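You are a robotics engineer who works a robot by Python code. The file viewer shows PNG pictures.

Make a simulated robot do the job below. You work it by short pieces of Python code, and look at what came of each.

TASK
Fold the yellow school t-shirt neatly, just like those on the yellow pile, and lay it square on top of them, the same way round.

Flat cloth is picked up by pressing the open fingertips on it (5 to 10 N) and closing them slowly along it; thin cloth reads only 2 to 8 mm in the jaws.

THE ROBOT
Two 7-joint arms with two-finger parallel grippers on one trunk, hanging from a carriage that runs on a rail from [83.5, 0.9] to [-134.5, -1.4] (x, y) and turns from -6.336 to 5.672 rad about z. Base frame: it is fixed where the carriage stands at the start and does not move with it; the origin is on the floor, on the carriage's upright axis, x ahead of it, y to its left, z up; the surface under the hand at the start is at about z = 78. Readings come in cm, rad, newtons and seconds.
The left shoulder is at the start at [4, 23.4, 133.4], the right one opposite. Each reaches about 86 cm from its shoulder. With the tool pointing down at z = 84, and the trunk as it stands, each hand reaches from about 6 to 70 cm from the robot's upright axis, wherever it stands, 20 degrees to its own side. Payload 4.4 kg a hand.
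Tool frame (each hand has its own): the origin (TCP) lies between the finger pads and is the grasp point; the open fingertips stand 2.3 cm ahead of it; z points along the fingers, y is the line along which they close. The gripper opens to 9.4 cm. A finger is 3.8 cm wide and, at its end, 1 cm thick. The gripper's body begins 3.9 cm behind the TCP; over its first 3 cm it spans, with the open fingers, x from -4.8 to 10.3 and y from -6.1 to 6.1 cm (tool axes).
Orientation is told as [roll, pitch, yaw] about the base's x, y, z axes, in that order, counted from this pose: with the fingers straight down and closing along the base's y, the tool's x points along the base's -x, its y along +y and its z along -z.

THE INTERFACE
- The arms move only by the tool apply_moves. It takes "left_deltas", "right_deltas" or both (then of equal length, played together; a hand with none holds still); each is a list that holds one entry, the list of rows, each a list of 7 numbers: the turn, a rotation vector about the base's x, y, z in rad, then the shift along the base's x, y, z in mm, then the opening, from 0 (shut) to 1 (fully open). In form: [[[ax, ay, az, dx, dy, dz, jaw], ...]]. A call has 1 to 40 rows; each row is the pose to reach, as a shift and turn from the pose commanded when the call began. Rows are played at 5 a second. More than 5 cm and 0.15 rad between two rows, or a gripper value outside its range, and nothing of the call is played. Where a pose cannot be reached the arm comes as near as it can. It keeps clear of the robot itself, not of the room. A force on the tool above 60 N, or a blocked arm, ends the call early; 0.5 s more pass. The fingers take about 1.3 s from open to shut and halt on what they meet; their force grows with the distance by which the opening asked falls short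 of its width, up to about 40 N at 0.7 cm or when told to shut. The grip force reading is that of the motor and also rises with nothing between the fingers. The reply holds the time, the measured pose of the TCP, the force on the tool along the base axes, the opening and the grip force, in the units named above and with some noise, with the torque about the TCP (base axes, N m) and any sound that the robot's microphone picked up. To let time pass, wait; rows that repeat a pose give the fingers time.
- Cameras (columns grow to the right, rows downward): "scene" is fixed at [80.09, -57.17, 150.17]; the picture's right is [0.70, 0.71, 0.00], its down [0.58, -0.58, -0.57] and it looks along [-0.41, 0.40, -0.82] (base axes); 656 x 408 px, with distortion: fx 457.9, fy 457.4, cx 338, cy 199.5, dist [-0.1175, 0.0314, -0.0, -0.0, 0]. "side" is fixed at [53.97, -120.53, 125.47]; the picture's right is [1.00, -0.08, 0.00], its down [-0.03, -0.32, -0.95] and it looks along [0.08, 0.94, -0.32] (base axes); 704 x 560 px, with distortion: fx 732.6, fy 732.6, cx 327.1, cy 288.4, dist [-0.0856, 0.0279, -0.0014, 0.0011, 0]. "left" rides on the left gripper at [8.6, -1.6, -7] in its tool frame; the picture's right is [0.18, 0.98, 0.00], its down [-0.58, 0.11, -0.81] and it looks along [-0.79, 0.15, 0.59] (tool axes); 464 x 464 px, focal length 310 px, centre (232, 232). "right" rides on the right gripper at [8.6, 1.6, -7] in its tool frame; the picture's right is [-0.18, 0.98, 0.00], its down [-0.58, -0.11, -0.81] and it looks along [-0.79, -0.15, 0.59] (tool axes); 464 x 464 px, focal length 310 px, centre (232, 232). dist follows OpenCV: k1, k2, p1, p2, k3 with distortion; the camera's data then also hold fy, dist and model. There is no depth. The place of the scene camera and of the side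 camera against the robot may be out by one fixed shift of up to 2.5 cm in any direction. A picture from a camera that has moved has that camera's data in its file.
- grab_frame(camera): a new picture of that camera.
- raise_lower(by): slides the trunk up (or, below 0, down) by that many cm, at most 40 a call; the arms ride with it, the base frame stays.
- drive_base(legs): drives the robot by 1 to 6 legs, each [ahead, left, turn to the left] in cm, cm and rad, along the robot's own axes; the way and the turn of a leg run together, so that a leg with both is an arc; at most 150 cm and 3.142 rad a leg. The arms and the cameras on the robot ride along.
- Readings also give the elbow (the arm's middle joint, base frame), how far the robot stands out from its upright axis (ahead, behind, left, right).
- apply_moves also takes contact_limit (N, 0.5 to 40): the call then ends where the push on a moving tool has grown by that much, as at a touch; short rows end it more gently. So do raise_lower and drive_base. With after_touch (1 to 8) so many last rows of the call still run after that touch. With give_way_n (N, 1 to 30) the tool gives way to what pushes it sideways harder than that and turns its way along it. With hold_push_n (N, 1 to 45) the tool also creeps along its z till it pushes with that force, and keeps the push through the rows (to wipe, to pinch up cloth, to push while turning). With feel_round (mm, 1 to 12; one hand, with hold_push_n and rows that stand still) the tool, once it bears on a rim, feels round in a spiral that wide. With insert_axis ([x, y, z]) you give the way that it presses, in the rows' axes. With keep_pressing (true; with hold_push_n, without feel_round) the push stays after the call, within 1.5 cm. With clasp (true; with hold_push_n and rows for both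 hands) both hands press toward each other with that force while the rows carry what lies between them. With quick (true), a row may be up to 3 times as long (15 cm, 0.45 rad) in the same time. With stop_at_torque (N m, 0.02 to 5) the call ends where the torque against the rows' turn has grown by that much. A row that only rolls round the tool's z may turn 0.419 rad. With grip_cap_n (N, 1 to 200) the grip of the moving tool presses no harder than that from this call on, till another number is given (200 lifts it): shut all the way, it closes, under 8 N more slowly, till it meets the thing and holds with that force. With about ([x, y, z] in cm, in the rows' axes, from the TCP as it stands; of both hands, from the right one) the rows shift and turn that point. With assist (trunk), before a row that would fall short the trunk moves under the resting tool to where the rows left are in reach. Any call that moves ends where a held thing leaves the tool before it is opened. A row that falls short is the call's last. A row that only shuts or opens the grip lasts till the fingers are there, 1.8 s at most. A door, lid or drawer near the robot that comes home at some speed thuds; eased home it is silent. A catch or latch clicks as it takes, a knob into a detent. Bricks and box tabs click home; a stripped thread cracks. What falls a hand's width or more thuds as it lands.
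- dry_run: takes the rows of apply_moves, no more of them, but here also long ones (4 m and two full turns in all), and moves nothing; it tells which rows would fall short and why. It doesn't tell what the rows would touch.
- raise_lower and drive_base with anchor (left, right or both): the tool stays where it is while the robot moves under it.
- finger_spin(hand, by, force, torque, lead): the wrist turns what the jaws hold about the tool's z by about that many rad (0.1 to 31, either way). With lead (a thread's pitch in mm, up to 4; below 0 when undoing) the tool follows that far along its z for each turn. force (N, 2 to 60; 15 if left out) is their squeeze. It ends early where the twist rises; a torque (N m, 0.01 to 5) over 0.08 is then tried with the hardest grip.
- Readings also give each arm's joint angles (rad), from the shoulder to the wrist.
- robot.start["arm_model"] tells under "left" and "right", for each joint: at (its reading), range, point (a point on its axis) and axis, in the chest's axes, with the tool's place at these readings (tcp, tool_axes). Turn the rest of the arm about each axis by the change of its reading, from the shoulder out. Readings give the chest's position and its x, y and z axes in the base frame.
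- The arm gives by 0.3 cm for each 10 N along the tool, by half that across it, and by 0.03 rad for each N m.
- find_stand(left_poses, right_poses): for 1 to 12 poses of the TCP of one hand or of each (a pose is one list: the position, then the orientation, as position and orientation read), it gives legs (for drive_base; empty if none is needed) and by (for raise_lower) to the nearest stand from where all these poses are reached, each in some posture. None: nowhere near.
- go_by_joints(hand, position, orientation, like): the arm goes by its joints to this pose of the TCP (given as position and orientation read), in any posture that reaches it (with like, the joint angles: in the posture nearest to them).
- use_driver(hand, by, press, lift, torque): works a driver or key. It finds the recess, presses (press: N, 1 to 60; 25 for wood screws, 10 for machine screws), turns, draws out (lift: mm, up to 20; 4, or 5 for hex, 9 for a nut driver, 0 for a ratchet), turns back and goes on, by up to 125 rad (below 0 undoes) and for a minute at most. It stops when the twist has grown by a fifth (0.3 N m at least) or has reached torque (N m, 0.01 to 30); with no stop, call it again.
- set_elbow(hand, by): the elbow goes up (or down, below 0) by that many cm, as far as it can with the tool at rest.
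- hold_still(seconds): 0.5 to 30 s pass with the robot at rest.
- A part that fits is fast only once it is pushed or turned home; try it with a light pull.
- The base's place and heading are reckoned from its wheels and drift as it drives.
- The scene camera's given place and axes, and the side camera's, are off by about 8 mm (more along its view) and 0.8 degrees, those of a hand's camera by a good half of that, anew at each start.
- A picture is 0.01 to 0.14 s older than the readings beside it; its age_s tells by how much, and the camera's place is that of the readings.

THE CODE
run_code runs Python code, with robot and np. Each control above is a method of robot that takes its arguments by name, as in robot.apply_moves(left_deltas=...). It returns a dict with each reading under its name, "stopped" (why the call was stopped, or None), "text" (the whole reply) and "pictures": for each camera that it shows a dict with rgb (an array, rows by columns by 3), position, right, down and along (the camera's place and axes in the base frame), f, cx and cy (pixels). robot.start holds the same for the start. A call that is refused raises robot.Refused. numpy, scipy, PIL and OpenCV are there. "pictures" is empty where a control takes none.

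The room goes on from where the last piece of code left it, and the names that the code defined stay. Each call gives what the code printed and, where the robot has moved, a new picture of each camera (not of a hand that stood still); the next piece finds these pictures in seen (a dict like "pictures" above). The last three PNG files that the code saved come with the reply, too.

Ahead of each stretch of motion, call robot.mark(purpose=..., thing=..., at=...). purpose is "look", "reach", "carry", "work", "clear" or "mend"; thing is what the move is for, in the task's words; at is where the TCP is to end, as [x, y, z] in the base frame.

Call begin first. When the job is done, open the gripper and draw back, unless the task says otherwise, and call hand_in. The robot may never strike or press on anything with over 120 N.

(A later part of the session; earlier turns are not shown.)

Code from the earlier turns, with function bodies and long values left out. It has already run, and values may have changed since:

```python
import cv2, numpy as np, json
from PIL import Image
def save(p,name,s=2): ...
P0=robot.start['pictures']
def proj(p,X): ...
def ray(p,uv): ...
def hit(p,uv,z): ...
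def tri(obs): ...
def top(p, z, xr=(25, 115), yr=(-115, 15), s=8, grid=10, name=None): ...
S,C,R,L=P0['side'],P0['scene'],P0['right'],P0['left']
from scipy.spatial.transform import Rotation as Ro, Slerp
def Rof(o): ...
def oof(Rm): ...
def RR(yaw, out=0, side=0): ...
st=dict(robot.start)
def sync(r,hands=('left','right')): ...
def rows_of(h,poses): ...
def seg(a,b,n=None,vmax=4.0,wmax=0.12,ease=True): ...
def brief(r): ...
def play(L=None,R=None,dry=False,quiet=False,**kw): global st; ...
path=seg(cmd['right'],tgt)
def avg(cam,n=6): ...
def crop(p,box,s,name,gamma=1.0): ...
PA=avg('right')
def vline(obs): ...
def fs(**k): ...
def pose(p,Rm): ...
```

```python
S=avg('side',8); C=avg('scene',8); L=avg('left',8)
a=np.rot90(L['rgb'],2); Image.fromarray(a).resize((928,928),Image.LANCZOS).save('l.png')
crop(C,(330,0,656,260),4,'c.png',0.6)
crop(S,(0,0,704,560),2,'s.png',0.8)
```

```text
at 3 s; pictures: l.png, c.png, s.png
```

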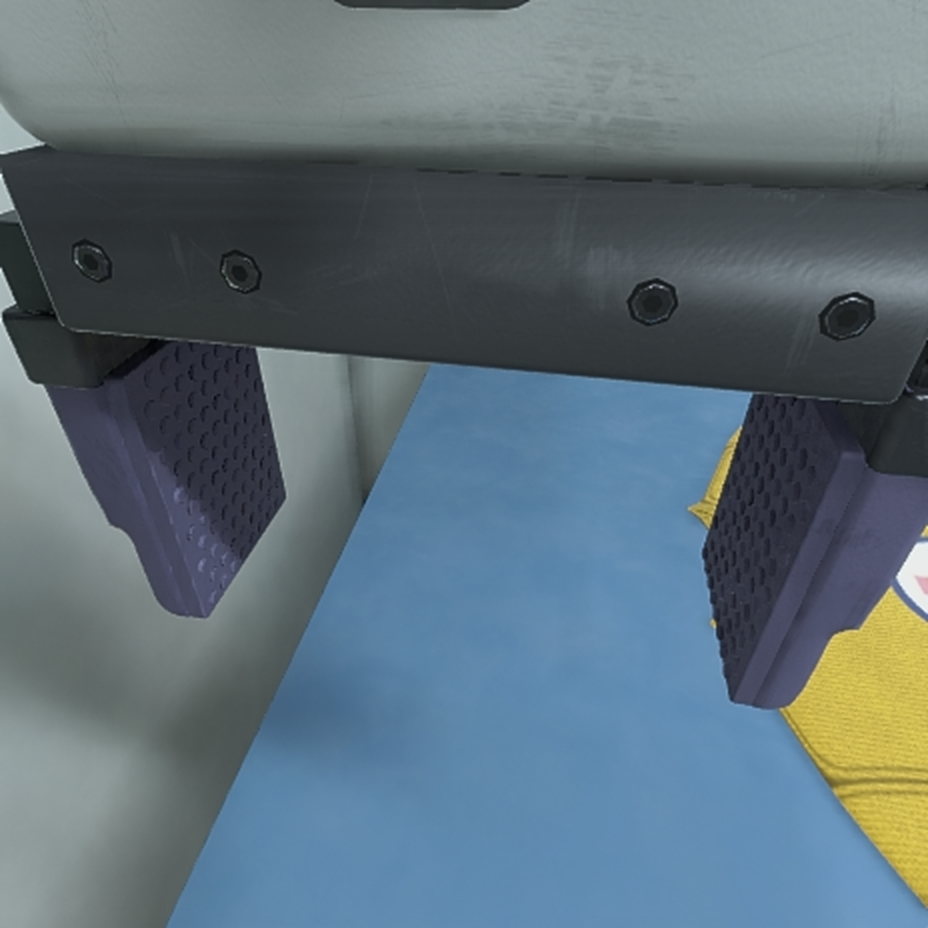

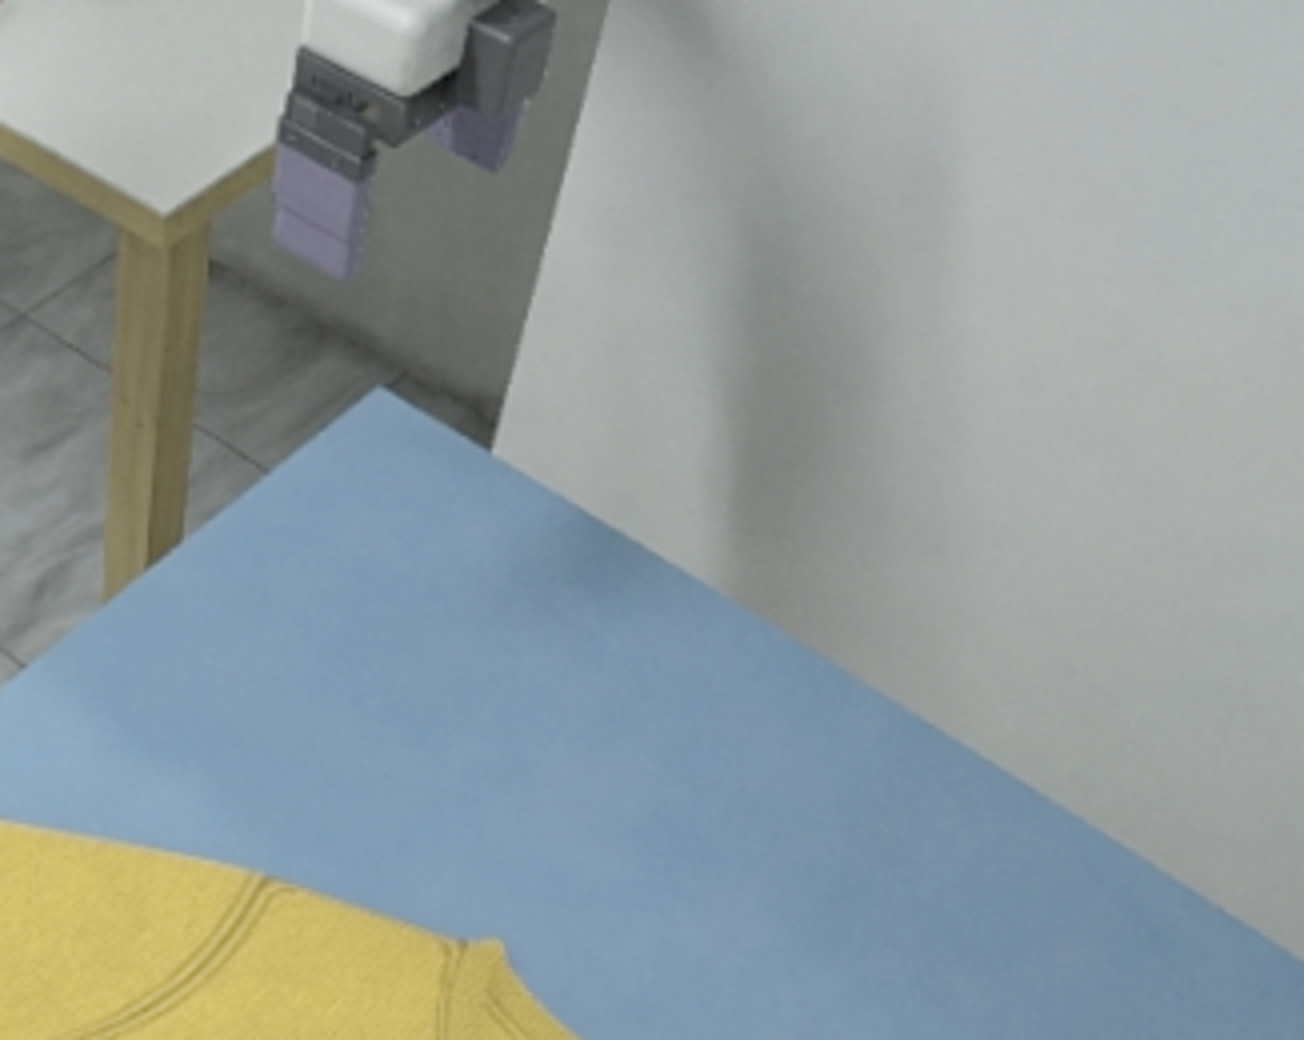

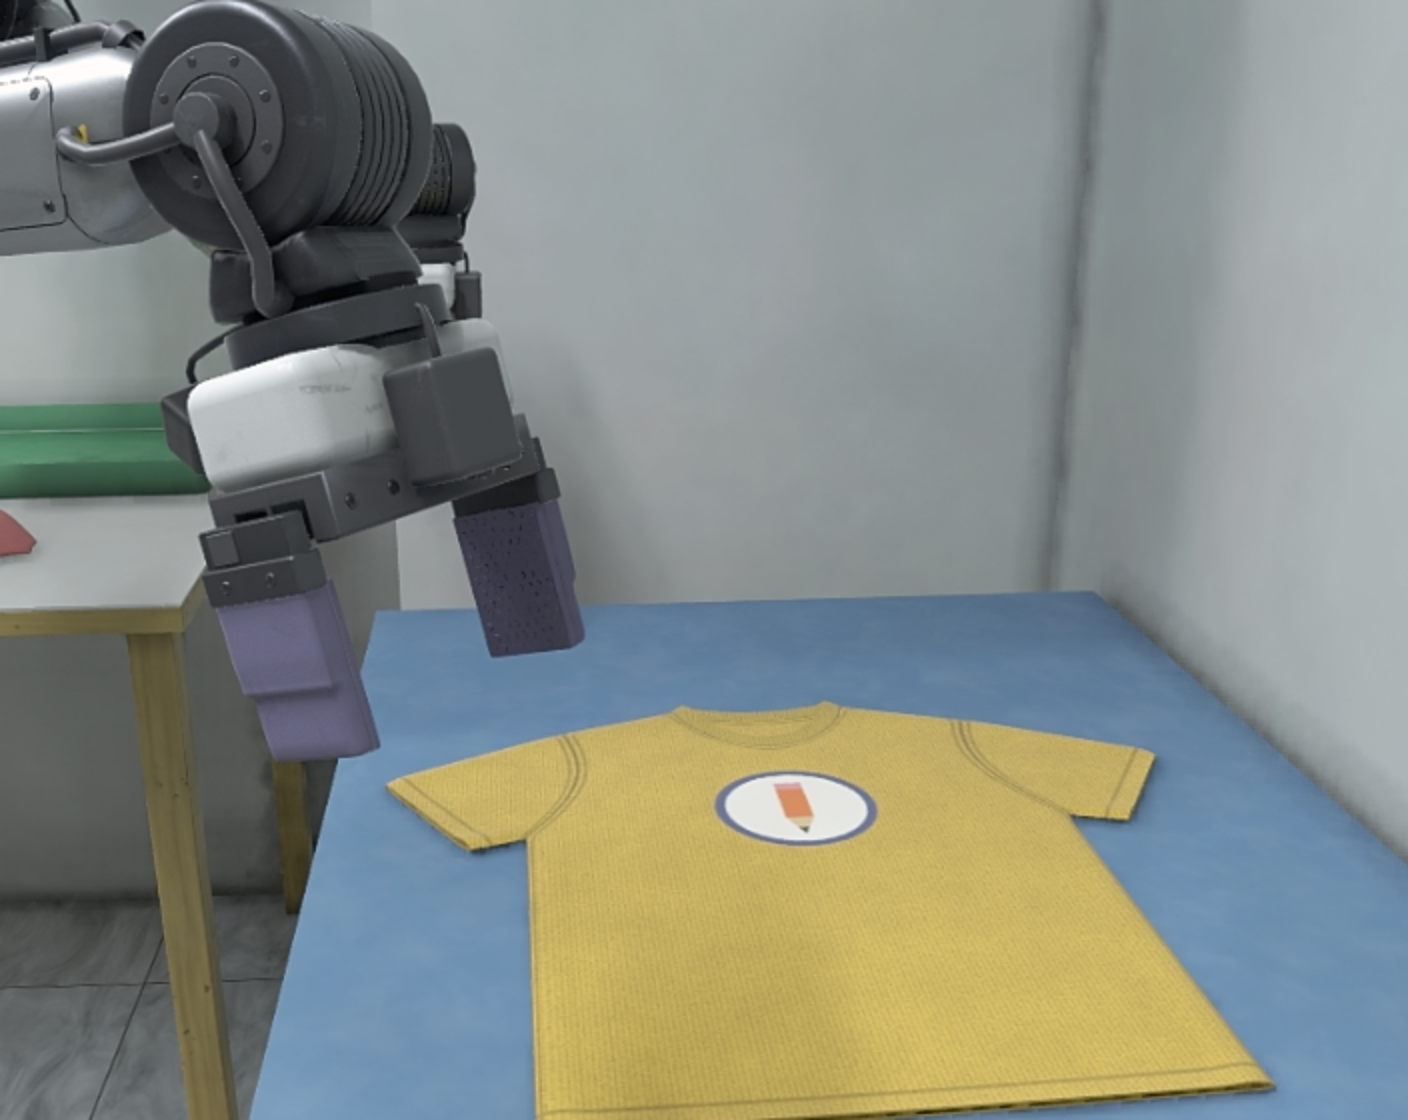

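```python
print('wall edge',vline([(C,(482,1)),(C,(453.5,113)),(S,(186,5)),(S,(200,300))]))
print('room corner',vline([(L,(464-352/2,464-365/2)),(L,(464-363/2,464-495/2)),(S,(549,5)),(S,(524,290))]))
for uv in [(549,5),(524,290)]:
    d=ray(S,uv); t=(111.5-S['position'][0])/d[0]; print(S['position']+t*d)
print('back wall floor',hit(C,(382,66),0),hit(C,(453,106),0),hit(S,(70,447),0))
top(PA,83.1,xr=(42,82),yr=(-115,-75),s=24,grid=5,name='ta.png');
top(S,78.1,xr=(35,105),yr=(-70,-5),s=14,grid=5,name='ts.png');
top(C,78.1,xr=(35,105),yr=(-70,-5),s=14,grid=5,name='tc.png');
```

```text
wall edge [39.35212575 26.34704821]
room corner [110.38893997  28.87872894]
[111.5         31.4497277  133.20629308]
[111.5         32.18097791  72.12018281]
back wall floor [-37.66784855  91.57472423   0.        ] [ 5.55861484 93.80408138  0.        ] [-13.32884792  94.04055807   0.        ]
at 3 s; pictures: ta.png, ts.png, tc.png
```

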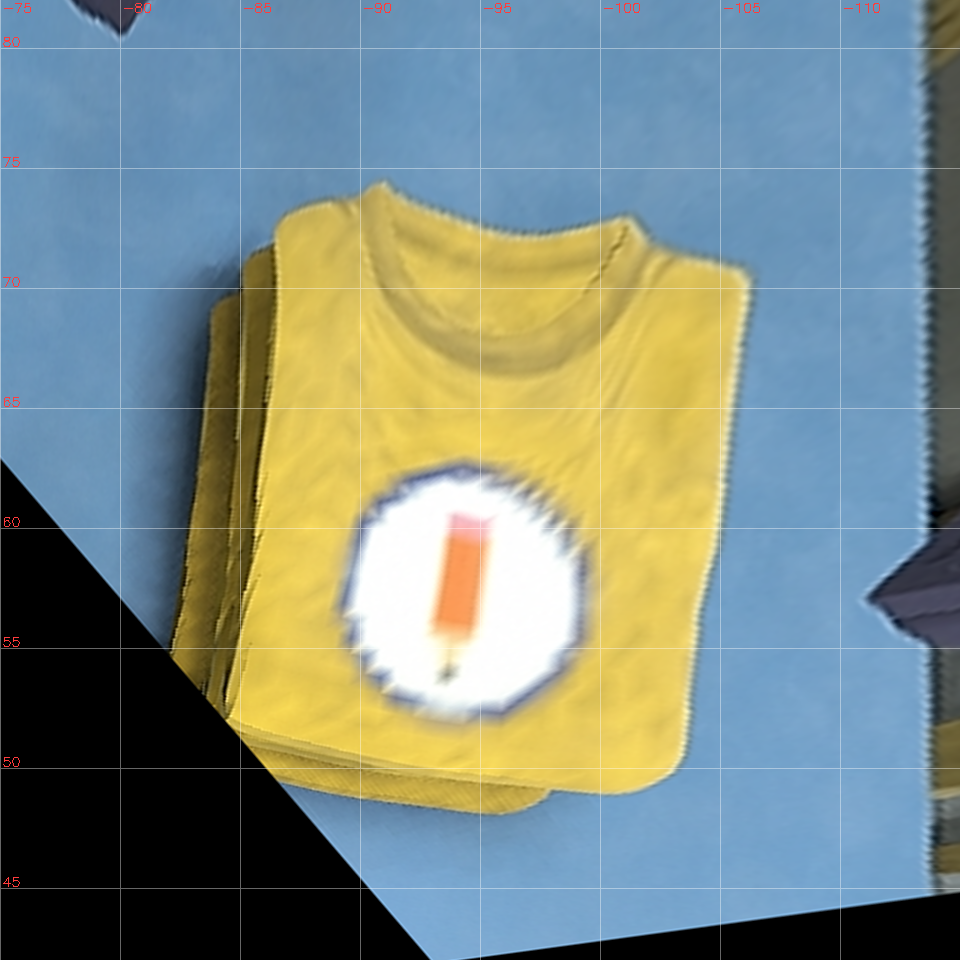

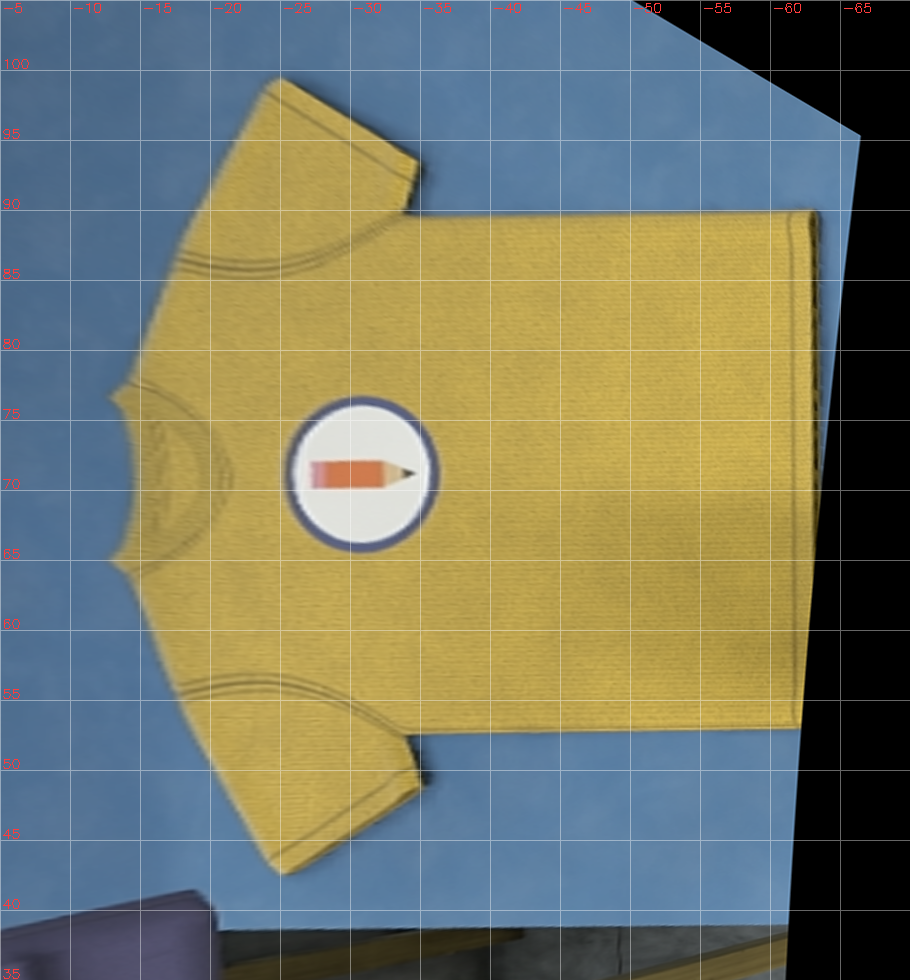

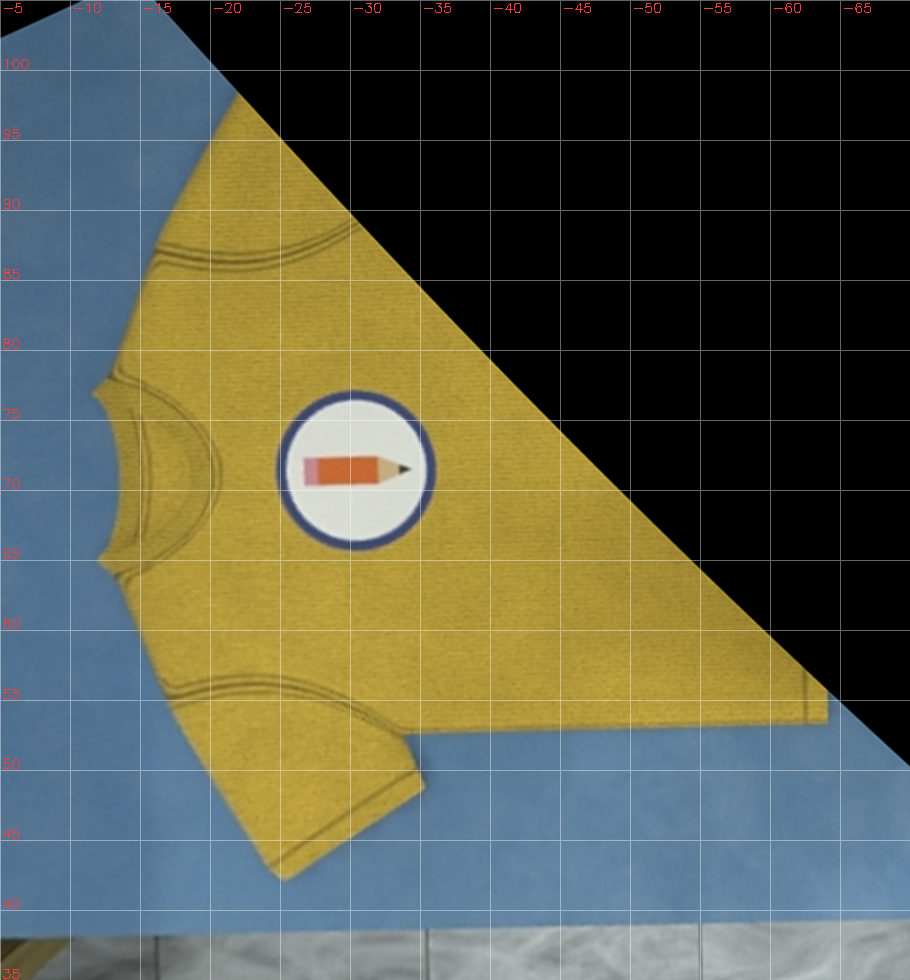

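```python
AM=robot.start['arm_model']
def fk(h,q):
    m=AM[h]; Rm=np.eye(3); t=np.zeros(3); pts=[]; axs=[]
    for i in range(7):
        p=np.array(m['point'][i]); a=np.array(m['axis'][i]); a=a/np.linalg.norm(a)
        pts.append(Rm@p+t); axs.append(Rm@a)
        Ri=Ro.from_rotvec(a*(q[i]-m['at'][i])).as_matrix()
        t=t+Rm@(p-Ri@p); Rm=Rm@Ri
    return Rm@np.array(m['tcp'])+t, Rm@np.array(m['tool_axes']).T, np.array(pts), np.array(axs)
def ik(h,q,p,Rt,iters=30,W=None,bias=None):
    q=np.array(q,float); rg=np.array(AM[h]['range'])
    for _ in range(iters):
        tp,tR,pts,axs=fk(h,q)
        e=np.r_[(p-tp)/100,Ro.from_matrix(Rt@tR.T).as_rotvec()*0.3]
        if np.linalg.norm(e)<2e-5: break
        J=np.vstack([np.cross(axs,(tp-pts)/100).T,axs.T*0.3])
        w=np.ones(7) if W is None else np.array(W,float)
        for k in range(3):
            Jw=J*w; dq=w*(Jw.T@np.linalg.solve(Jw@Jw.T+1e-5*np.eye(6),e))
            bad=((q+dq<rg[:,0])|(q+dq>rg[:,1]))&(w>0)&((q<=rg[:,0]+1e-6)|(q>=rg[:,1]-1e-6))
            if not bad.any(): break
            w=w*(~bad)
        dq*=min(1,0.2/np.abs(dq).max()); q=np.clip(q+dq,rg[:,0],rg[:,1])
    tp,tR,pts,axs=fk(h,q)
    return q,np.linalg.norm(p-tp),np.linalg.norm(Ro.from_matrix(Rt@tR.T).as_rotvec())
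print(st['right_joint angles'],st['chest position'],st['stands out'])
q=robot.start['right_joint angles']; ch=np.array(robot.start['chest position'])
for p,Rm,j in path: q,e1,e2=ik('right',q,p-ch,Rm)
print(np.round(q,3),e1,e2,fk('right',q)[2][3]+ch)
print(fk('right',st['right_joint angles'])[0]+ch, fk('right',st['right_joint angles'])[2]+ch)
```

```text
[0.661, 1.126, -0.351, 1.005, 1.0, -1.381, 0.283] [-0.01, 0.0, 133.37] [55.0, 9.0, 34.0, 80.0]
[ 0.665  1.128 -0.357  1.004  1.005 -1.38   0.286] 0.00023604536228735107 4.5490122038741925e-06 [ 16.82718996 -56.80132105 121.76143646]
[ 49.95204368 -74.02250565 107.941821  ] [[  4.         -16.14       133.37      ]
 [  4.         -23.43       133.37      ]
 [  6.97012185 -33.57818561 129.55225131]
 [ 16.80714413 -56.78257887 121.6856875 ]
 [ 25.61259742 -63.15653278 121.25988944]
 [ 46.15250557 -71.09616762 123.41568894]
 [ 47.44506431 -72.08311114 118.16162058]]
at 3 s; pictures: none, as the robot has not moved
```

```python
crop(S,(420,500,660,560),6,'z1.png',0.7)
crop(S,(180,335,440,440),5,'z2.png',0.8)
crop(C,(420,220,540,310),9,'z3.png',0.7)
```

```text
at 3 s; pictures: z1.png, z2.png, z3.png
```

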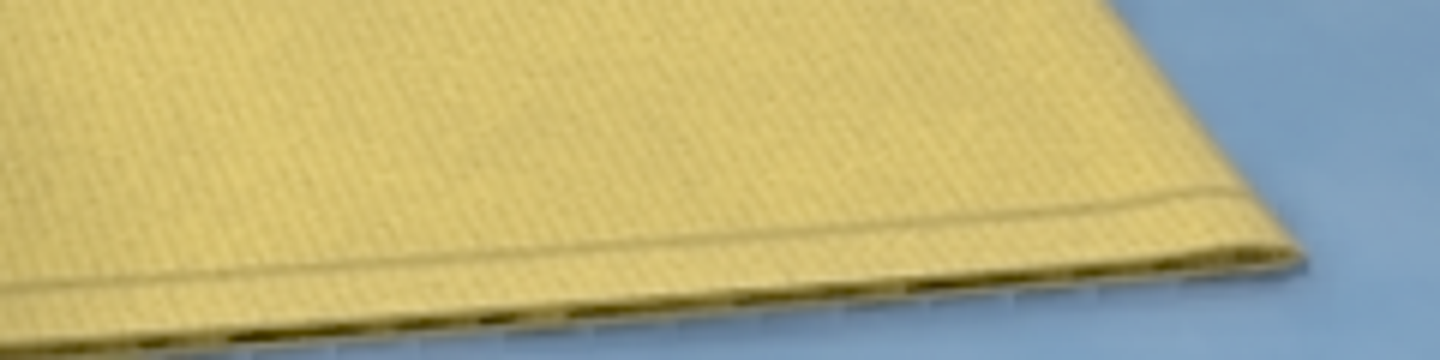

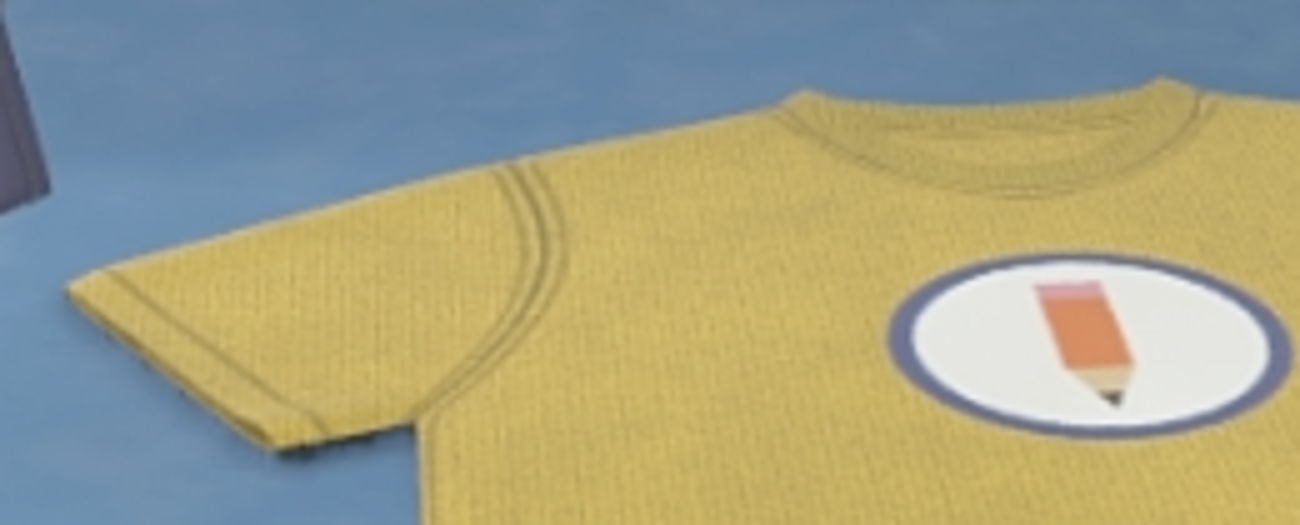

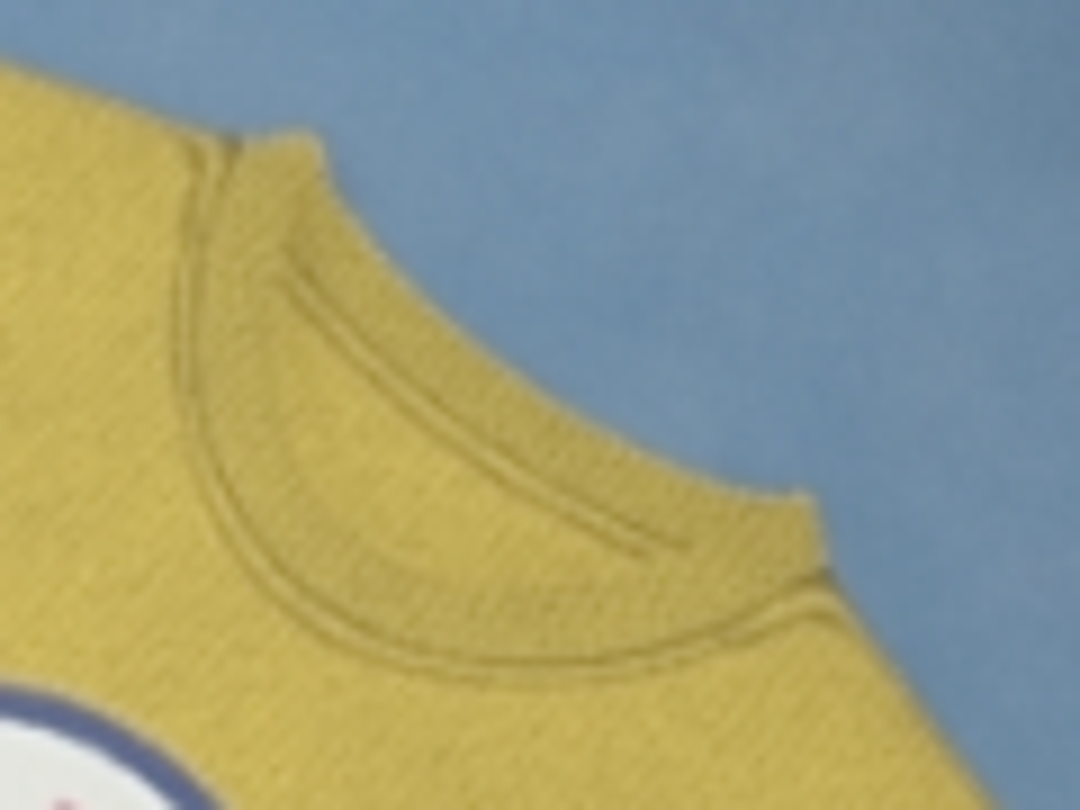

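```python
def Rz(a): return Ro.from_euler('z',a).as_matrix()
def wallclear(P):
    # distance of points to the side wall (x>=39,y>=26) and the end wall (x>=110)
    dx=np.maximum(39-P[...,0],0); dy=np.maximum(26-P[...,1],0)
    return np.minimum(np.hypot(dx,dy),110-P[...,0])
class Sim:
    def __init__(s,r):
        s.x,s.y,s.hd=r['robot x, y, heading']; s.z=r['chest position'][2]
        s.q={h:np.array(r[h+'_joint angles'],float) for h in ('left','right')}
    def copy(s):
        import copy; return copy.deepcopy(s)
    def org(s): return np.array([s.x,s.y,s.z])
    def state(s,h):
        tp,tR,pts,_=fk(h,s.q[h]); B=Rz(s.hd)
        return B@tp+s.org(),B@tR,pts@B.T+s.org()
    def pose(s,h,j=1.0):
        a,b,_=s.state(h); return (a,b,j)
    def spheres(s,h):
        tp,tR,pts=s.state(h); o=[]
        for t in np.linspace(0,1,6): o.append((*(pts[1]*(1-t)+pts[3]*t),6.5 if t<1 else 7.5))
        for t in np.linspace(0.2,1,5): o.append((*(pts[3]*(1-t)+pts[5]*t),5.5 if t<1 else 6.5))
        o.append((*(tp+tR@[0,0,-8]),6.3)); o.append((*(tp+tR@[9.5,0,-7.5]),3)); o.append((*(tp+tR@[0,0,-1]),3))
        return np.array(o)
    def clear(s):
        A=s.spheres('left');B=s.spheres('right');AB=np.vstack([A,B])
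        w=(wallclear(AB[:,:3])-AB[:,3]).min()
        aa=(np.linalg.norm(A[:,None,:3]-B[None,:,:3],axis=2)-A[:,None,3]-B[None,:,3]).min()
        E=np.vstack([A[3:],B[3:]]); d=np.hypot(E[:,0]-s.x,E[:,1]-s.y); dz=np.maximum(s.z-14-E[:,2],0)
        tr=(np.hypot(np.maximum(d-11,0),dz)-E[:,3]).min()
        F=np.vstack([A[:11],B[:11]]); tb=(np.hypot(np.maximum(38.5-F[:,0],0),F[:,2]-78)-F[:,3]).min()
        return np.array([w,aa,tr,tb])
    def run(s,L=None,R=None,tag='',pr=True):
        n=max(len(L or []),len(R or [])); cl=np.full(4,99.); err=0; lim={'left':(9,0),'right':(9,0)}
        for i in range(n):
            for h,P in (('left',L),('right',R)):
                if not P: continue
                p,Rm,_=P[min(i,len(P)-1)]; B=Rz(s.hd)
                s.q[h],e1,e2=ik(h,s.q[h],B.T@(np.array(p)-s.org()),B.T@Rm); err=max(err,e1+30*e2)
                rg=np.array(AM[h]['range']); m=np.minimum(s.q[h]-rg[:,0],rg[:,1]-s.q[h])
                if m.min()<lim[h][0]: lim[h]=(round(float(m.min()),2),int(m.argmin())+1)
            cl=np.minimum(cl,s.clear())
        if pr: print(f'{tag:10s} err {err:.1f} wall/arms/trunk/table',cl.round(0),'lim',lim['left'],lim['right'],'elb',s.state('left')[2][3].round(0),s.state('right')[2][3].round(0))
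        return err,cl,lim
    def drive(s,x,hd,tag='drive',pr=True):
        x0,h0=s.x,s.hd; cl=np.full(4,99.)
        for t in np.linspace(0,1,15):
            s.x=x0+(x-x0)*t; s.y=0.0106*s.x; s.hd=h0+(hd-h0)*t; cl=np.minimum(cl,s.clear())
        if pr: print(f'{tag:10s} wall',cl.round(0),'tcp',s.state('left')[0].round(0),s.state('right')[0].round(0))
def lean(yaw,d,ang):
    # tool down at yaw, then fingers leaning toward horizontal direction d by ang
    d=np.array([d[0],d[1],0.]); d/=np.linalg.norm(d)
    return Ro.from_rotvec(np.cross([0,0,-1],d)*ang).as_matrix()@RR(yaw)
def trial(x0,hd,z,th,endR,yl=-np.pi/2,yr=-np.pi/2):
    s=Sim(st)
    s.run(seg(s.pose('left'),([40,-10,104],RR(yl-hd),1)),seg(s.pose('right'),([58,-36,104],RR(yr-hd),1)),'pre')
    s.drive(0,hd*0.6); s.drive(x0,hd); s.z=z
    gl=np.array([81,-17.2,80.]); gr=np.array([81.7,-61.2,80.])
    s.run(seg(s.pose('left'),(gl,RR(yl),1)),seg(s.pose('right'),(gr,RR(yr),1)),'grasp')
    v=Rz(th)@[0,1,0]; u=Rz(th)@[1,0,0]
    eR=np.array([*endR,81.5]); eL=eR+44*v
    hR=eR+38*u+[0,0,36]; hL=eL+38*u+[0,0,36]
    print('end',eL.round(0),eR.round(0),'hang',hL.round(0),hR.round(0))
    s.run(seg(s.pose('left'),(hL,lean(yl+th,u,0.2),0),20),seg(s.pose('right'),(hR,lean(yr+th,u,0.2),0),20),'lift')
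    s.run(seg(s.pose('left'),(eL,lean(yl+th,u,0.75),0),20),seg(s.pose('right'),(eR,lean(yr+th,u,0.75),0),20),'lay')
    a=eL-11*v+33*u; b=eR+25*u; a[2]=b[2]=80
    s.run(seg(s.pose('left'),(a,RR(yl+th),0),10),seg(s.pose('right'),(b,RR(yr+th),0),10),'H2 grasp')
    a=eL-11*v+5*u; b=eR+13*u; a[2]=b[2]=82
    s.run(seg(s.pose('left'),(a,RR(yl+th),0),10),seg(s.pose('right'),(b,RR(yr+th),0),10),'H2 end')
    return s
trial(48,-0.85,120,-0.7,(42,-46)); print()
trial(50,-0.95,122,-0.7,(42,-46)); print()
trial(48,-0.85,120,-0.7,(42,-46),yr=np.pi/2)
```

```text
pre        err 0.0 wall/arms/trunk/table [-0. 13. 13. 23.] lim (0.0, 6) (0.16, 6) elb [ 33.  20. 110.] [ 27. -45. 113.]
drive      wall [ 1. 13. 13. 24.] tcp [ 30. -28. 104.] [ 33. -60. 104.]
drive      wall [ 3. 13. 13. 24.] tcp [ 67. -36. 104.] [ 59. -67. 104.]
grasp      err 0.0 wall/arms/trunk/table [ 6. 14. 13.  8.] lim (0.05, 6) (0.17, 6) elb [96. 12. 94.] [ 55. -43. 103.]
end [ 70. -12.  82.] [ 42. -46.  82.] hang [ 99. -37. 118.] [ 71. -70. 118.]
lift       err 0.0 wall/arms/trunk/table [ 1. 22. 16.  9.] lim (0.03, 6) (0.0, 6) elb [101.  -6. 118.] [ 46. -53. 116.]
lay        err 0.0 wall/arms/trunk/table [ 0. 25.  5.  5.] lim (0.0, 6) (0.0, 6) elb [91. 10. 90.] [  3. -27.  99.]
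H2 grasp   err 0.0 wall/arms/trunk/table [ 7. 16.  7.  5.] lim (0.05, 6) (0.21, 4) elb [ 91. -10. 100.] [ 33. -46.  95.]
H2 end     err 0.0 wall/arms/trunk/table [ 7. 14. 15.  6.] lim (0.17, 6) (0.26, 6) elb [89. -1. 92.] [ 21. -43.  95.]

pre        err 0.0 wall/arms/trunk/table [ 0. 14. 13. 23.] lim (0.0, 6) (0.16, 6) elb [ 33.  20. 109.] [ 27. -45. 113.]
drive      wall [ 1. 14. 13. 24.] tcp [ 28. -30. 104.] [ 29. -62. 104.]
drive      wall [ 4. 14. 13. 24.] tcp [ 65. -38. 104.] [ 54. -67. 104.]
grasp      err 1.1 wall/arms/trunk/table [ 4. 14. 13.  9.] lim (0.04, 6) (0.0, 4) elb [98. 10. 96.] [ 61. -39. 110.]
end [ 70. -12.  82.] [ 42. -46.  82.] hang [ 99. -37. 118.] [ 71. -70. 118.]
lift       err 8.2 wall/arms/trunk/table [-2. 19. 13. 11.] lim (0.01, 6) (0.0, 4) elb [104.  -7. 118.] [ 56. -46. 128.]
lay        err 43.0 wall/arms/trunk/table [-3. 25.  6. -1.] lim (0.0, 6) (0.0, 4) elb [ 90. -17. 105.] [ 31. -42.  94.]
H2 grasp   err 14.9 wall/arms/trunk/table [ 4. 17.  8. -6.] lim (0.08, 3) (0.0, 4) elb [ 96. -17. 116.] [ 53. -44. 105.]
H2 end     err 26.0 wall/arms/trunk/table [ 6. 14. 15.  5.] lim (0.25, 3) (0.0, 4) elb [ 93. -20. 118.] [ 49. -45. 103.]

pre        err 0.0 wall/arms/trunk/table [-0. 19. 13. 23.] lim (0.0, 6) (0.32, 6) elb [ 33.  20. 110.] [ 28. -48. 118.]
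drive      wall [ 1. 19. 13. 24.] tcp [ 30. -28. 104.] [ 33. -60. 104.]
drive      wall [ 3. 19. 13. 24.] tcp [ 67. -36. 104.] [ 59. -67. 104.]
grasp      err 0.0 wall/arms/trunk/table [ 6. 19. 13.  8.] lim (0.05, 6) (0.33, 6) elb [96. 12. 94.] [ 55. -44. 104.]
end [ 70. -12.  82.] [ 42. -46.  82.] hang [ 99. -37. 118.] [ 71. -70. 118.]
lift       err 0.0 wall/arms/trunk/table [ 1. 25. 17.  9.] lim (0.03, 6) (0.07, 6) elb [101.  -6. 118.] [ 44. -54. 117.]
lay        err 0.0 wall/arms/trunk/table [ 0. 28.  5.  5.] lim (0.0, 6) (0.07, 6) elb [91. 10. 90.] [  4. -39. 108.]
H2 grasp   err 0.0 wall/arms/trunk/table [ 7. 21.  7.  5.] lim (0.05, 6) (0.21, 4) elb [ 91. -10. 100.] [ 31. -48.  98.]
H2 end     err 0.0 wall/arms/trunk/table [ 7. 20. 15.  6.] lim (0.17, 6) (0.41, 6) elb [89. -1. 92.] [ 20. -47.  99.]
at 3 s; pictures: none, as the robot has not moved
```

```python
def rotm(a,t):
    K=np.array([[0,-a[2],a[1]],[a[2],0,-a[0]],[-a[1],a[0],0]]); return np.eye(3)+np.sin(t)*K+(1-np.cos(t))*K@K
AMn={h:(np.array(AM[h]['point']),np.array(AM[h]['axis'])/np.linalg.norm(AM[h]['axis'],axis=1)[:,None],np.array(AM[h]['at']),np.array(AM[h]['tcp']),np.array(AM[h]['tool_axes']).T) for h in ('left','right')}
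def fk(h,q):
    Pn,An,at,tcp,ta=AMn[h]; Rm=np.eye(3); t=np.zeros(3); pts=np.empty((7,3)); axs=np.empty((7,3))
    for i in range(7):
        pts[i]=Rm@Pn[i]+t; axs[i]=Rm@An[i]
        Rm=Rm@rotm(An[i],q[i]-at[i]); t=pts[i]-Rm@Pn[i]
    return Rm@tcp+t,Rm@ta,pts,axs
def swivel(s,h,ang):
    # move along the null space so that the elbow rises (ang>0) by about ang cm
    q=s.q[h].copy(); p,Rt,pts,_=fk(h,q); z0=pts[3][2]
    for _ in range(200):
        tp,tR,pts,axs=fk(h,q)
        if abs(pts[3][2]-z0)>=abs(ang): break
        J=np.vstack([np.cross(axs,(tp-pts)/100).T,axs.T*0.3]); nv=np.linalg.svd(J)[2][-1]
        dz=fk(h,q+1e-3*nv)[2][3][2]-pts[3][2]
        q,_,_=ik(h,q+0.04*nv*np.sign(dz*ang),p,Rt)
    s.q[h]=q
def trial(x0,hd,z,th,ex,ey,sw,yl=-np.pi/2,yr=-np.pi/2,pr=False,n=8):
    s=Sim(st); res=[]
    s.run(seg(s.pose('left'),([42,-10,102],RR(yl-hd),1),3),seg(s.pose('right'),([58,-36,102],RR(yr-hd),1),6),'pre',pr)
    swivel(s,'left',sw)
    s.x=x0; s.y=0.01*x0; s.hd=hd; s.z=z
    gl=np.array([81,-17.2,80.]); gr=np.array([81.7,-61.2,80.])
    res.append(s.run(seg(s.pose('left'),(gl,RR(yl),1),n),seg(s.pose('right'),(gr,RR(yr),1),n),'grasp',pr))
    v=Rz(th)@[0,1,0]; u=Rz(th)@[1,0,0]
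    eR=np.array([ex,ey,81.5]); eL=eR+44*v
    hR=eR+37*u+[0,0,35]; hL=eL+37*u+[0,0,35]
    if pr: print('end',eL.round(0),eR.round(0),'hang',hL.round(0),hR.round(0))
    res.append(s.run(seg(s.pose('left'),(hL,lean(yl+th,u,0.4),0),n),seg(s.pose('right'),(hR,lean(yr+th,u,0.4),0),n),'lift',pr))
    res.append(s.run(seg(s.pose('left'),(eL,lean(yl+th,u,0.6),0),n),seg(s.pose('right'),(eR,lean(yr+th,u,0.6),0),n),'lay',pr))
    a=eL-11*v+33*u; b=eR+25*u; a[2]=b[2]=80
    res.append(s.run(seg(s.pose('left'),(a,RR(yl+th),0),4),seg(s.pose('right'),(b,RR(yr+th),0),4),'H2 grasp',pr))
    a=eL-11*v+5*u; b=eR+13*u; a[2]=b[2]=82
    res.append(s.run(seg(s.pose('left'),(a,RR(yl+th),0),4),seg(s.pose('right'),(b,RR(yr+th),0),4),'H2 end',pr))
    return max(r[0] for r in res),np.min([r[1] for r in res],0),s
import time; t0=time.time(); rng=np.random.default_rng(0); out=[]
while time.time()-t0<45:
    a=(rng.uniform(34,50),rng.uniform(-1.0,-0.55),rng.uniform(108,126),rng.uniform(-0.85,-0.45),rng.uniform(39,43),rng.uniform(-56,-42),rng.uniform(0,25))
    e,c,_=trial(*a,n=5); out.append((e,c,a))
print(len(out))
ok=[o for o in out if o[0]<0.3]; ok.sort(key=lambda o:-min(o[1][0],o[1][1:].min()+2))
for o in ok[:10]: print(round(o[0],2),o[1].round(1),np.round(o[2],2))
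```

```text
349
0.0 [ 4.3 13.7  5.8  8.3] [ 43.11  -0.75 117.77  -0.62  40.67 -52.1   12.95]
0.0 [ 4.2 13.7  6.4  2.9] [ 44.34  -0.72 109.33  -0.75  41.3  -50.48  24.8 ]
0.0 [ 3.8 13.7  4.   7.7] [ 44.83  -0.7  120.37  -0.62  39.46 -46.63   0.16]
0.0 [ 3.5 13.7  8.8  9.7] [ 44.47  -0.79 118.19  -0.84  39.96 -42.35   2.03]
0.0 [ 3.4 13.7  1.4  5.8] [ 41.76  -0.68 113.71  -0.49  40.06 -55.91  18.03]
0.0 [ 3.4 13.7  5.2  9.4] [ 44.89  -0.68 120.25  -0.54  39.32 -54.52  21.38]
0.0 [ 3.3 13.7  6.5  8.1] [ 44.97  -0.71 120.39  -0.69  39.54 -45.9   13.13]
0.0 [ 3.2 13.8  4.5  8.5] [ 44.9   -0.82 116.86  -0.58  40.48 -55.36  24.11]
0.0 [ 3.1 13.7  4.4  7.9] [ 42.36  -0.67 117.56  -0.52  41.26 -54.28  16.05]
0.0 [ 3.1 13.7  2.   8.1] [ 41.48  -0.66 116.17  -0.6   39.03 -45.32  24.03]
at 3 s; pictures: none, as the robot has not moved
```

```python
for a in [(45,-0.8,117,-0.72,40,-49,15),(46,-0.85,117,-0.75,40,-49,25),(46,-0.85,120,-0.8,40,-47,10)]:
    print(a); e,c,s=trial(*a,pr=True); print()
s=Sim(st); s.run(seg(s.pose('left'),([42,-10,102],RR(-0.75),1),5),None,'pre'); print(s.q['left'].round(2))
for k in range(5):
    swivel(s,'left',5); print(s.q['left'].round(2),s.state('left')[2][3].round(0),s.clear().round(0))
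```

```text
(45, -0.8, 117, -0.72, 40, -49, 15)
pre        err 0.0 wall/arms/trunk/table [-0. 12. 13. 23.] lim (0.03, 6) (0.19, 6) elb [ 33.  20. 110.] [ 27. -45. 112.]
grasp      err 0.0 wall/arms/trunk/table [ 2. 13. 17. 10.] lim (0.43, 4) (0.2, 6) elb [100.   6. 108.] [ 55. -44. 102.]
end [ 69. -16.  82.] [ 40. -49.  82.] hang [ 97. -40. 116.] [ 68. -73. 116.]
lift       err 0.0 wall/arms/trunk/table [ 2. 22. 18. 14.] lim (0.43, 4) (0.08, 6) elb [ 96.  -4. 128.] [ 43. -54. 111.]
lay        err 0.0 wall/arms/trunk/table [ 3. 25.  6. 10.] lim (0.14, 4) (0.05, 6) elb [ 93.  -8. 105.] [  6. -26.  90.]
H2 grasp   err 0.0 wall/arms/trunk/table [ 6. 16. 12.  7.] lim (0.31, 4) (0.21, 6) elb [ 86. -15. 108.] [ 33. -46.  91.]
H2 end     err 0.0 wall/arms/trunk/table [ 6. 14. 17.  7.] lim (0.45, 2) (0.09, 6) elb [ 91. -12. 112.] [ 22. -43.  89.]

(46, -0.85, 117, -0.75, 40, -49, 25)
pre        err 0.0 wall/arms/trunk/table [-0. 12. 13. 23.] lim (0.03, 6) (0.2, 6) elb [ 33.  20. 110.] [ 27. -45. 112.]
grasp      err 0.0 wall/arms/trunk/table [ 3. 13. 16. 10.] lim (0.11, 3) (0.2, 6) elb [100.  -4. 119.] [ 56. -43. 103.]
end [ 70. -17.  82.] [ 40. -49.  82.] hang [ 97. -42. 116.] [ 67. -74. 116.]
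lift       err 0.0 wall/arms/trunk/table [ 3. 22. 17. 14.] lim (0.12, 3) (0.1, 6) elb [ 93.  -5. 136.] [ 43. -53. 111.]
lay        err 0.0 wall/arms/trunk/table [ 7. 25.  6. 10.] lim (0.06, 3) (0.06, 6) elb [ 88. -18. 115.] [  6. -25.  90.]
H2 grasp   err 0.0 wall/arms/trunk/table [ 7. 16. 12.  7.] lim (0.09, 3) (0.22, 6) elb [ 86. -18. 112.] [ 33. -46.  92.]
H2 end     err 0.0 wall/arms/trunk/table [ 7. 14. 14.  8.] lim (0.13, 3) (0.09, 6) elb [ 83. -20. 125.] [ 22. -42.  89.]

(46, -0.85, 120, -0.8, 40, -47, 10)
pre        err 0.0 wall/arms/trunk/table [-0. 12. 13. 23.] lim (0.03, 6) (0.2, 6) elb [ 33.  20. 110.] [ 27. -45. 112.]
grasp      err 0.7 wall/arms/trunk/table [ 2. 13. 14. 12.] lim (0.44, 4) (0.06, 4) elb [100.   8. 105.] [ 59. -40. 108.]
end [ 72. -16.  82.] [ 40. -47.  82.] hang [ 97. -43. 116.] [ 66. -74. 116.]
lift       err 11.8 wall/arms/trunk/table [ 1. 19. 15. 14.] lim (0.44, 4) (0.0, 4) elb [ 98.  -6. 126.] [ 52. -48. 127.]
lay        err 45.7 wall/arms/trunk/table [ 1. 26.  9. -2.] lim (0.18, 4) (0.0, 4) elb [ 96.  -2. 102.] [ 32. -46.  95.]
H2 grasp   err 13.7 wall/arms/trunk/table [ 5. 17. 14. -3.] lim (0.34, 2) (0.0, 4) elb [ 85. -17. 107.] [ 50. -47. 105.]
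H2 end     err 27.1 wall/arms/trunk/table [ 7. 14. 17.  5.] lim (0.48, 2) (0.0, 4) elb [ 93. -10. 107.] [ 47. -47. 103.]

pre        err 0.0 wall/arms/trunk/table [-0. 30. 13. 23.] lim (0.01, 6) (9, 0) elb [ 33.  20. 110.] [ 17. -57. 122.]
[ 0.86 -0.   -1.2   1.63  0.84 -1.89  0.62]
[ 1.06  0.05 -1.42  1.63  1.06 -1.71  0.75] [ 37.  22. 115.] [-3. 30. 15. 30.]
[ 1.23  0.06 -1.61  1.63  1.22 -1.53  0.83] [ 39.  23. 121.] [-4. 30. 17. 34.]
[ 1.4   0.03 -1.81  1.63  1.38 -1.34  0.88] [ 41.  22. 126.] [-3. 30. 17. 34.]
[ 1.56 -0.02 -2.    1.63  1.53 -1.15  0.91] [ 41.  20. 132.] [-1. 30. 16. 34.]
[ 1.71 -0.11 -2.18  1.63  1.7  -0.95  0.9 ] [ 41.  17. 137.] [ 2. 30. 15. 34.]
at 3 s; pictures: none, as the robot has not moved
```

```python
def trial(x0,hd,z,th,ex,ey,sw,l1,l2,yl=-np.pi/2,yr=-np.pi/2,pr=False,n=8):
    s=Sim(st); res=[]
    s.run(seg(s.pose('left'),([46,-14,108],RR(yl-hd),1),3),seg(s.pose('right'),([58,-34,108],RR(yr-hd),1),4),'pre',pr)
    if sw>0.5: swivel(s,'left',sw)
    s.x=x0; s.y=0.01*x0; s.hd=hd; s.z=z
    gl=np.array([81,-17.2,80.]); gr=np.array([81.7,-61.0,80.])
    res.append(s.run(seg(s.pose('left'),(gl,RR(yl),1),n),seg(s.pose('right'),(gr,RR(yr),1),n),'grasp',pr)); q4=s.q['right'][3]
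    v=Rz(th)@[0,1,0]; u=Rz(th)@[1,0,0]
    eR=np.array([ex,ey,81.5]); eL=eR+44*v
    hR=eR+37*u+[0,0,35]; hL=eL+37*u+[0,0,35]
    if pr: print('q4',q4,'end',eL.round(0),eR.round(0),'hang',hL.round(0),hR.round(0))
    res.append(s.run(seg(s.pose('left'),(hL,lean(yl+th,u,l1),0),n),seg(s.pose('right'),(hR,lean(yr+th,u,l1),0),n),'lift',pr))
    res.append(s.run(seg(s.pose('left'),(eL,lean(yl+th,u,l2),0),n),seg(s.pose('right'),(eR,lean(yr+th,u,l2),0),n),'lay',pr))
    a=eL-11*v+33*u; b=eR+25*u; a[2]=b[2]=80
    res.append(s.run(seg(s.pose('left'),(a,RR(yl+th),0),4),seg(s.pose('right'),(b,RR(yr+th),0),4),'H2 grasp',pr))
    a=eL-11*v+5*u; b=eR+13*u; a[2]=b[2]=82
    res.append(s.run(seg(s.pose('left'),(a,RR(yl+th),0),4),seg(s.pose('right'),(b,RR(yr+th),0),4),'H2 end',pr))
    return max(r[0] for r in res),np.min([r[1] for r in res],0),q4
def score(a):
    e,c,q4=trial(*a,n=5); return min(c[0],c[1],c[2],c[3]-1)+0.1*c[0]-10*e-30*max(0,0.33-q4)
lo=np.array([36,-1.0,105,-0.9,38,-54,0,0.1,0.6]); hi=np.array([50,-0.6,125,-0.6,43,-40,30,0.6,0.85])
best=np.array([44,-0.77,113,-0.7,40,-49,3,0.4,0.65]); bs=score(best); t0=time.time()
while time.time()-t0<50:
    a=np.clip(best+(hi-lo)*0.1*rng.standard_normal(9)*(rng.random(9)<0.5),lo,hi); sc=score(a)
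    if sc>bs: best,bs=a,sc
print(best.round(2),bs); trial(*best,pr=True)
```

```text
[ 42.56  -0.81 112.57  -0.7   39.91 -54.     2.99   0.29   0.63] 6.371149776417304
pre        err 0.0 wall/arms/trunk/table [-1.  5. 12. 24.] lim (0.01, 6) (0.06, 6) elb [ 36.  16. 115.] [ 29. -44. 114.]
grasp      err 0.0 wall/arms/trunk/table [ 6.  6. 15.  7.] lim (0.18, 6) (0.07, 6) elb [95. 12. 94.] [ 55. -42. 102.]
q4 0.33261975133036403 end [ 68. -20.  82.] [ 40. -54.  82.] hang [ 97. -44. 116.] [ 68. -78. 116.]
lift       err 0.0 wall/arms/trunk/table [ 6. 22. 17. 10.] lim (0.13, 6) (0.18, 6) elb [ 90. -11. 119.] [ 46. -51. 119.]
lay        err 0.0 wall/arms/trunk/table [ 6. 24.  6.  8.] lim (0.04, 6) (0.06, 6) elb [91. -1. 93.] [  5. -32.  87.]
H2 grasp   err 0.0 wall/arms/trunk/table [ 6. 16. 13.  7.] lim (0.2, 2) (0.23, 6) elb [ 79. -19. 103.] [ 34. -49.  92.]
H2 end     err 0.0 wall/arms/trunk/table [ 6. 14. 16.  7.] lim (0.3, 6) (0.08, 6) elb [87. -8. 95.] [ 23. -47.  89.]
at 3 s; pictures: none, as the robot has not moved
```

```python
for ey in (-49,-46):
    trial(42.5,-0.81,112,-0.7,40,ey,3,0.3,0.63,pr=True)
for tg in ([42,-14,102.5],[38,-16,102.5],[36,-12,102.5],[34,-14,104]):
    s=Sim(st); d=[]
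    for p in seg(s.pose('left'),(tg,RR(-0.76),1),8):
        s.run([p],None,pr=False); e=s.state('left')[2][3]; d.append(round(float(wallclear(e)),1))
    s.run(None,seg(s.pose('right'),([58,-38,104],RR(-0.76),1),6),'pre')
    print(tg,d,s.q['left'].round(2)); s.drive(0,-0.81); s.drive(42.5,-0.81)
```

```text
pre        err 0.0 wall/arms/trunk/table [-1.  5. 12. 24.] lim (0.01, 6) (0.06, 6) elb [ 36.  16. 115.] [ 29. -44. 114.]
grasp      err 0.0 wall/arms/trunk/table [ 6.  6. 15.  7.] lim (0.17, 6) (0.07, 6) elb [95. 12. 94.] [ 55. -43. 101.]
q4 0.3651258033279421 end [ 68. -15.  82.] [ 40. -49.  82.] hang [ 97. -39. 116.] [ 68. -73. 116.]
lift       err 0.0 wall/arms/trunk/table [ 5. 22. 17.  9.] lim (0.1, 6) (0.04, 6) elb [ 93.  -7. 117.] [ 44. -53. 113.]
lay        err 0.0 wall/arms/trunk/table [ 5. 25.  4.  8.] lim (0.0, 6) (0.0, 6) elb [92.  0. 94.] [  2. -33.  90.]
H2 grasp   err 0.0 wall/arms/trunk/table [ 6. 16. 11.  7.] lim (0.2, 4) (0.18, 6) elb [ 87. -13. 101.] [ 31. -49.  90.]
H2 end     err 0.0 wall/arms/trunk/table [ 6. 14. 18.  7.] lim (0.38, 6) (0.08, 6) elb [90. -6. 98.] [ 21. -47.  89.]
pre        err 0.0 wall/arms/trunk/table [-1.  5. 12. 24.] lim (0.01, 6) (0.06, 6) elb [ 36.  16. 115.] [ 29. -44. 114.]
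grasp      err 0.0 wall/arms/trunk/table [ 6.  6. 15.  7.] lim (0.17, 6) (0.07, 6) elb [95. 12. 94.] [ 55. -43. 101.]
q4 0.3651258033279421 end [ 68. -12.  82.] [ 40. -46.  82.] hang [ 97. -36. 116.] [ 68. -70. 116.]
lift       err 0.0 wall/arms/trunk/table [ 5. 22. 17.  9.] lim (0.09, 6) (0.0, 6) elb [ 95.  -4. 117.] [ 43. -53. 112.]
lay        err 2.0 wall/arms/trunk/table [ 5. 24.  3.  8.] lim (0.0, 4) (0.0, 6) elb [93. -0. 95.] [  0. -37.  95.]
H2 grasp   err 0.0 wall/arms/trunk/table [ 6. 16. 10.  8.] lim (0.16, 4) (0.13, 4) elb [ 90. -10. 102.] [ 30. -49.  90.]
H2 end     err 0.0 wall/arms/trunk/table [ 6. 14. 16.  9.] lim (0.4, 4) (0.12, 6) elb [ 92.  -6. 100.] [ 19. -47.  90.]
pre        err 0.0 wall/arms/trunk/table [ 3. 10. 12. 26.] lim (9, 0) (0.17, 6) elb [ 33.  17. 111.] [ 27. -46. 113.]
[42, -14, 102.5] [8.1, 7.7, 7.5, 7.6, 8.3, 9.2, 10.2, 10.9] [ 0.89 -0.1  -1.21  1.52  0.83 -1.87  0.61]
drive      wall [ 3. 10. 12. 25.] tcp [ 19. -40. 103.] [ 12. -68. 104.]
drive      wall [ 6. 10. 12. 25.] tcp [ 61. -40. 103.] [ 55. -68. 104.]
pre        err 0.0 wall/arms/trunk/table [ 5. 11. 10. 25.] lim (9, 0) (0.17, 6) elb [ 32.  15. 110.] [ 27. -46. 113.]
[38, -16, 102.5] [8.2, 8.0, 8.0, 8.5, 9.5, 10.8, 12.0, 12.9] [ 0.85 -0.15 -1.25  1.57  0.81 -1.91  0.7 ]
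drive      wall [ 5. 11. 10. 25.] tcp [ 15. -38. 103.] [ 12. -68. 104.]
drive      wall [ 6. 11. 10. 25.] tcp [ 57. -38. 103.] [ 55. -68. 104.]
pre        err 0.0 wall/arms/trunk/table [ 3. 15. 12. 24.] lim (9, 0) (0.17, 6) elb [ 32.  19. 108.] [ 27. -46. 113.]
[36, -12, 102.5] [8.3, 8.2, 8.1, 8.2, 8.5, 9.1, 9.8, 10.3] [ 0.81 -0.05 -1.25  1.75  0.82 -1.96  0.75]
drive      wall [ 3. 15. 12. 23.] tcp [ 16. -34. 103.] [ 12. -68. 104.]
drive      wall [ 6. 15. 12. 23.] tcp [ 59. -34. 103.] [ 55. -68. 104.]
pre        err 0.0 wall/arms/trunk/table [ 4. 15. 11. 24.] lim (9, 0) (0.17, 6) elb [ 32.  17. 109.] [ 27. -46. 113.]
[34, -14, 104] [8.2, 8.0, 7.9, 8.2, 9.0, 10.0, 11.1, 11.8] [ 0.82 -0.1  -1.27  1.76  0.84 -1.99  0.82]
drive      wall [ 4. 15. 11. 24.] tcp [ 13. -34. 104.] [ 12. -68. 104.]
drive      wall [ 6. 15. 11. 23.] tcp [ 56. -34. 104.] [ 55. -68. 104.]
at 3 s; pictures: none, as the robot has not moved
```

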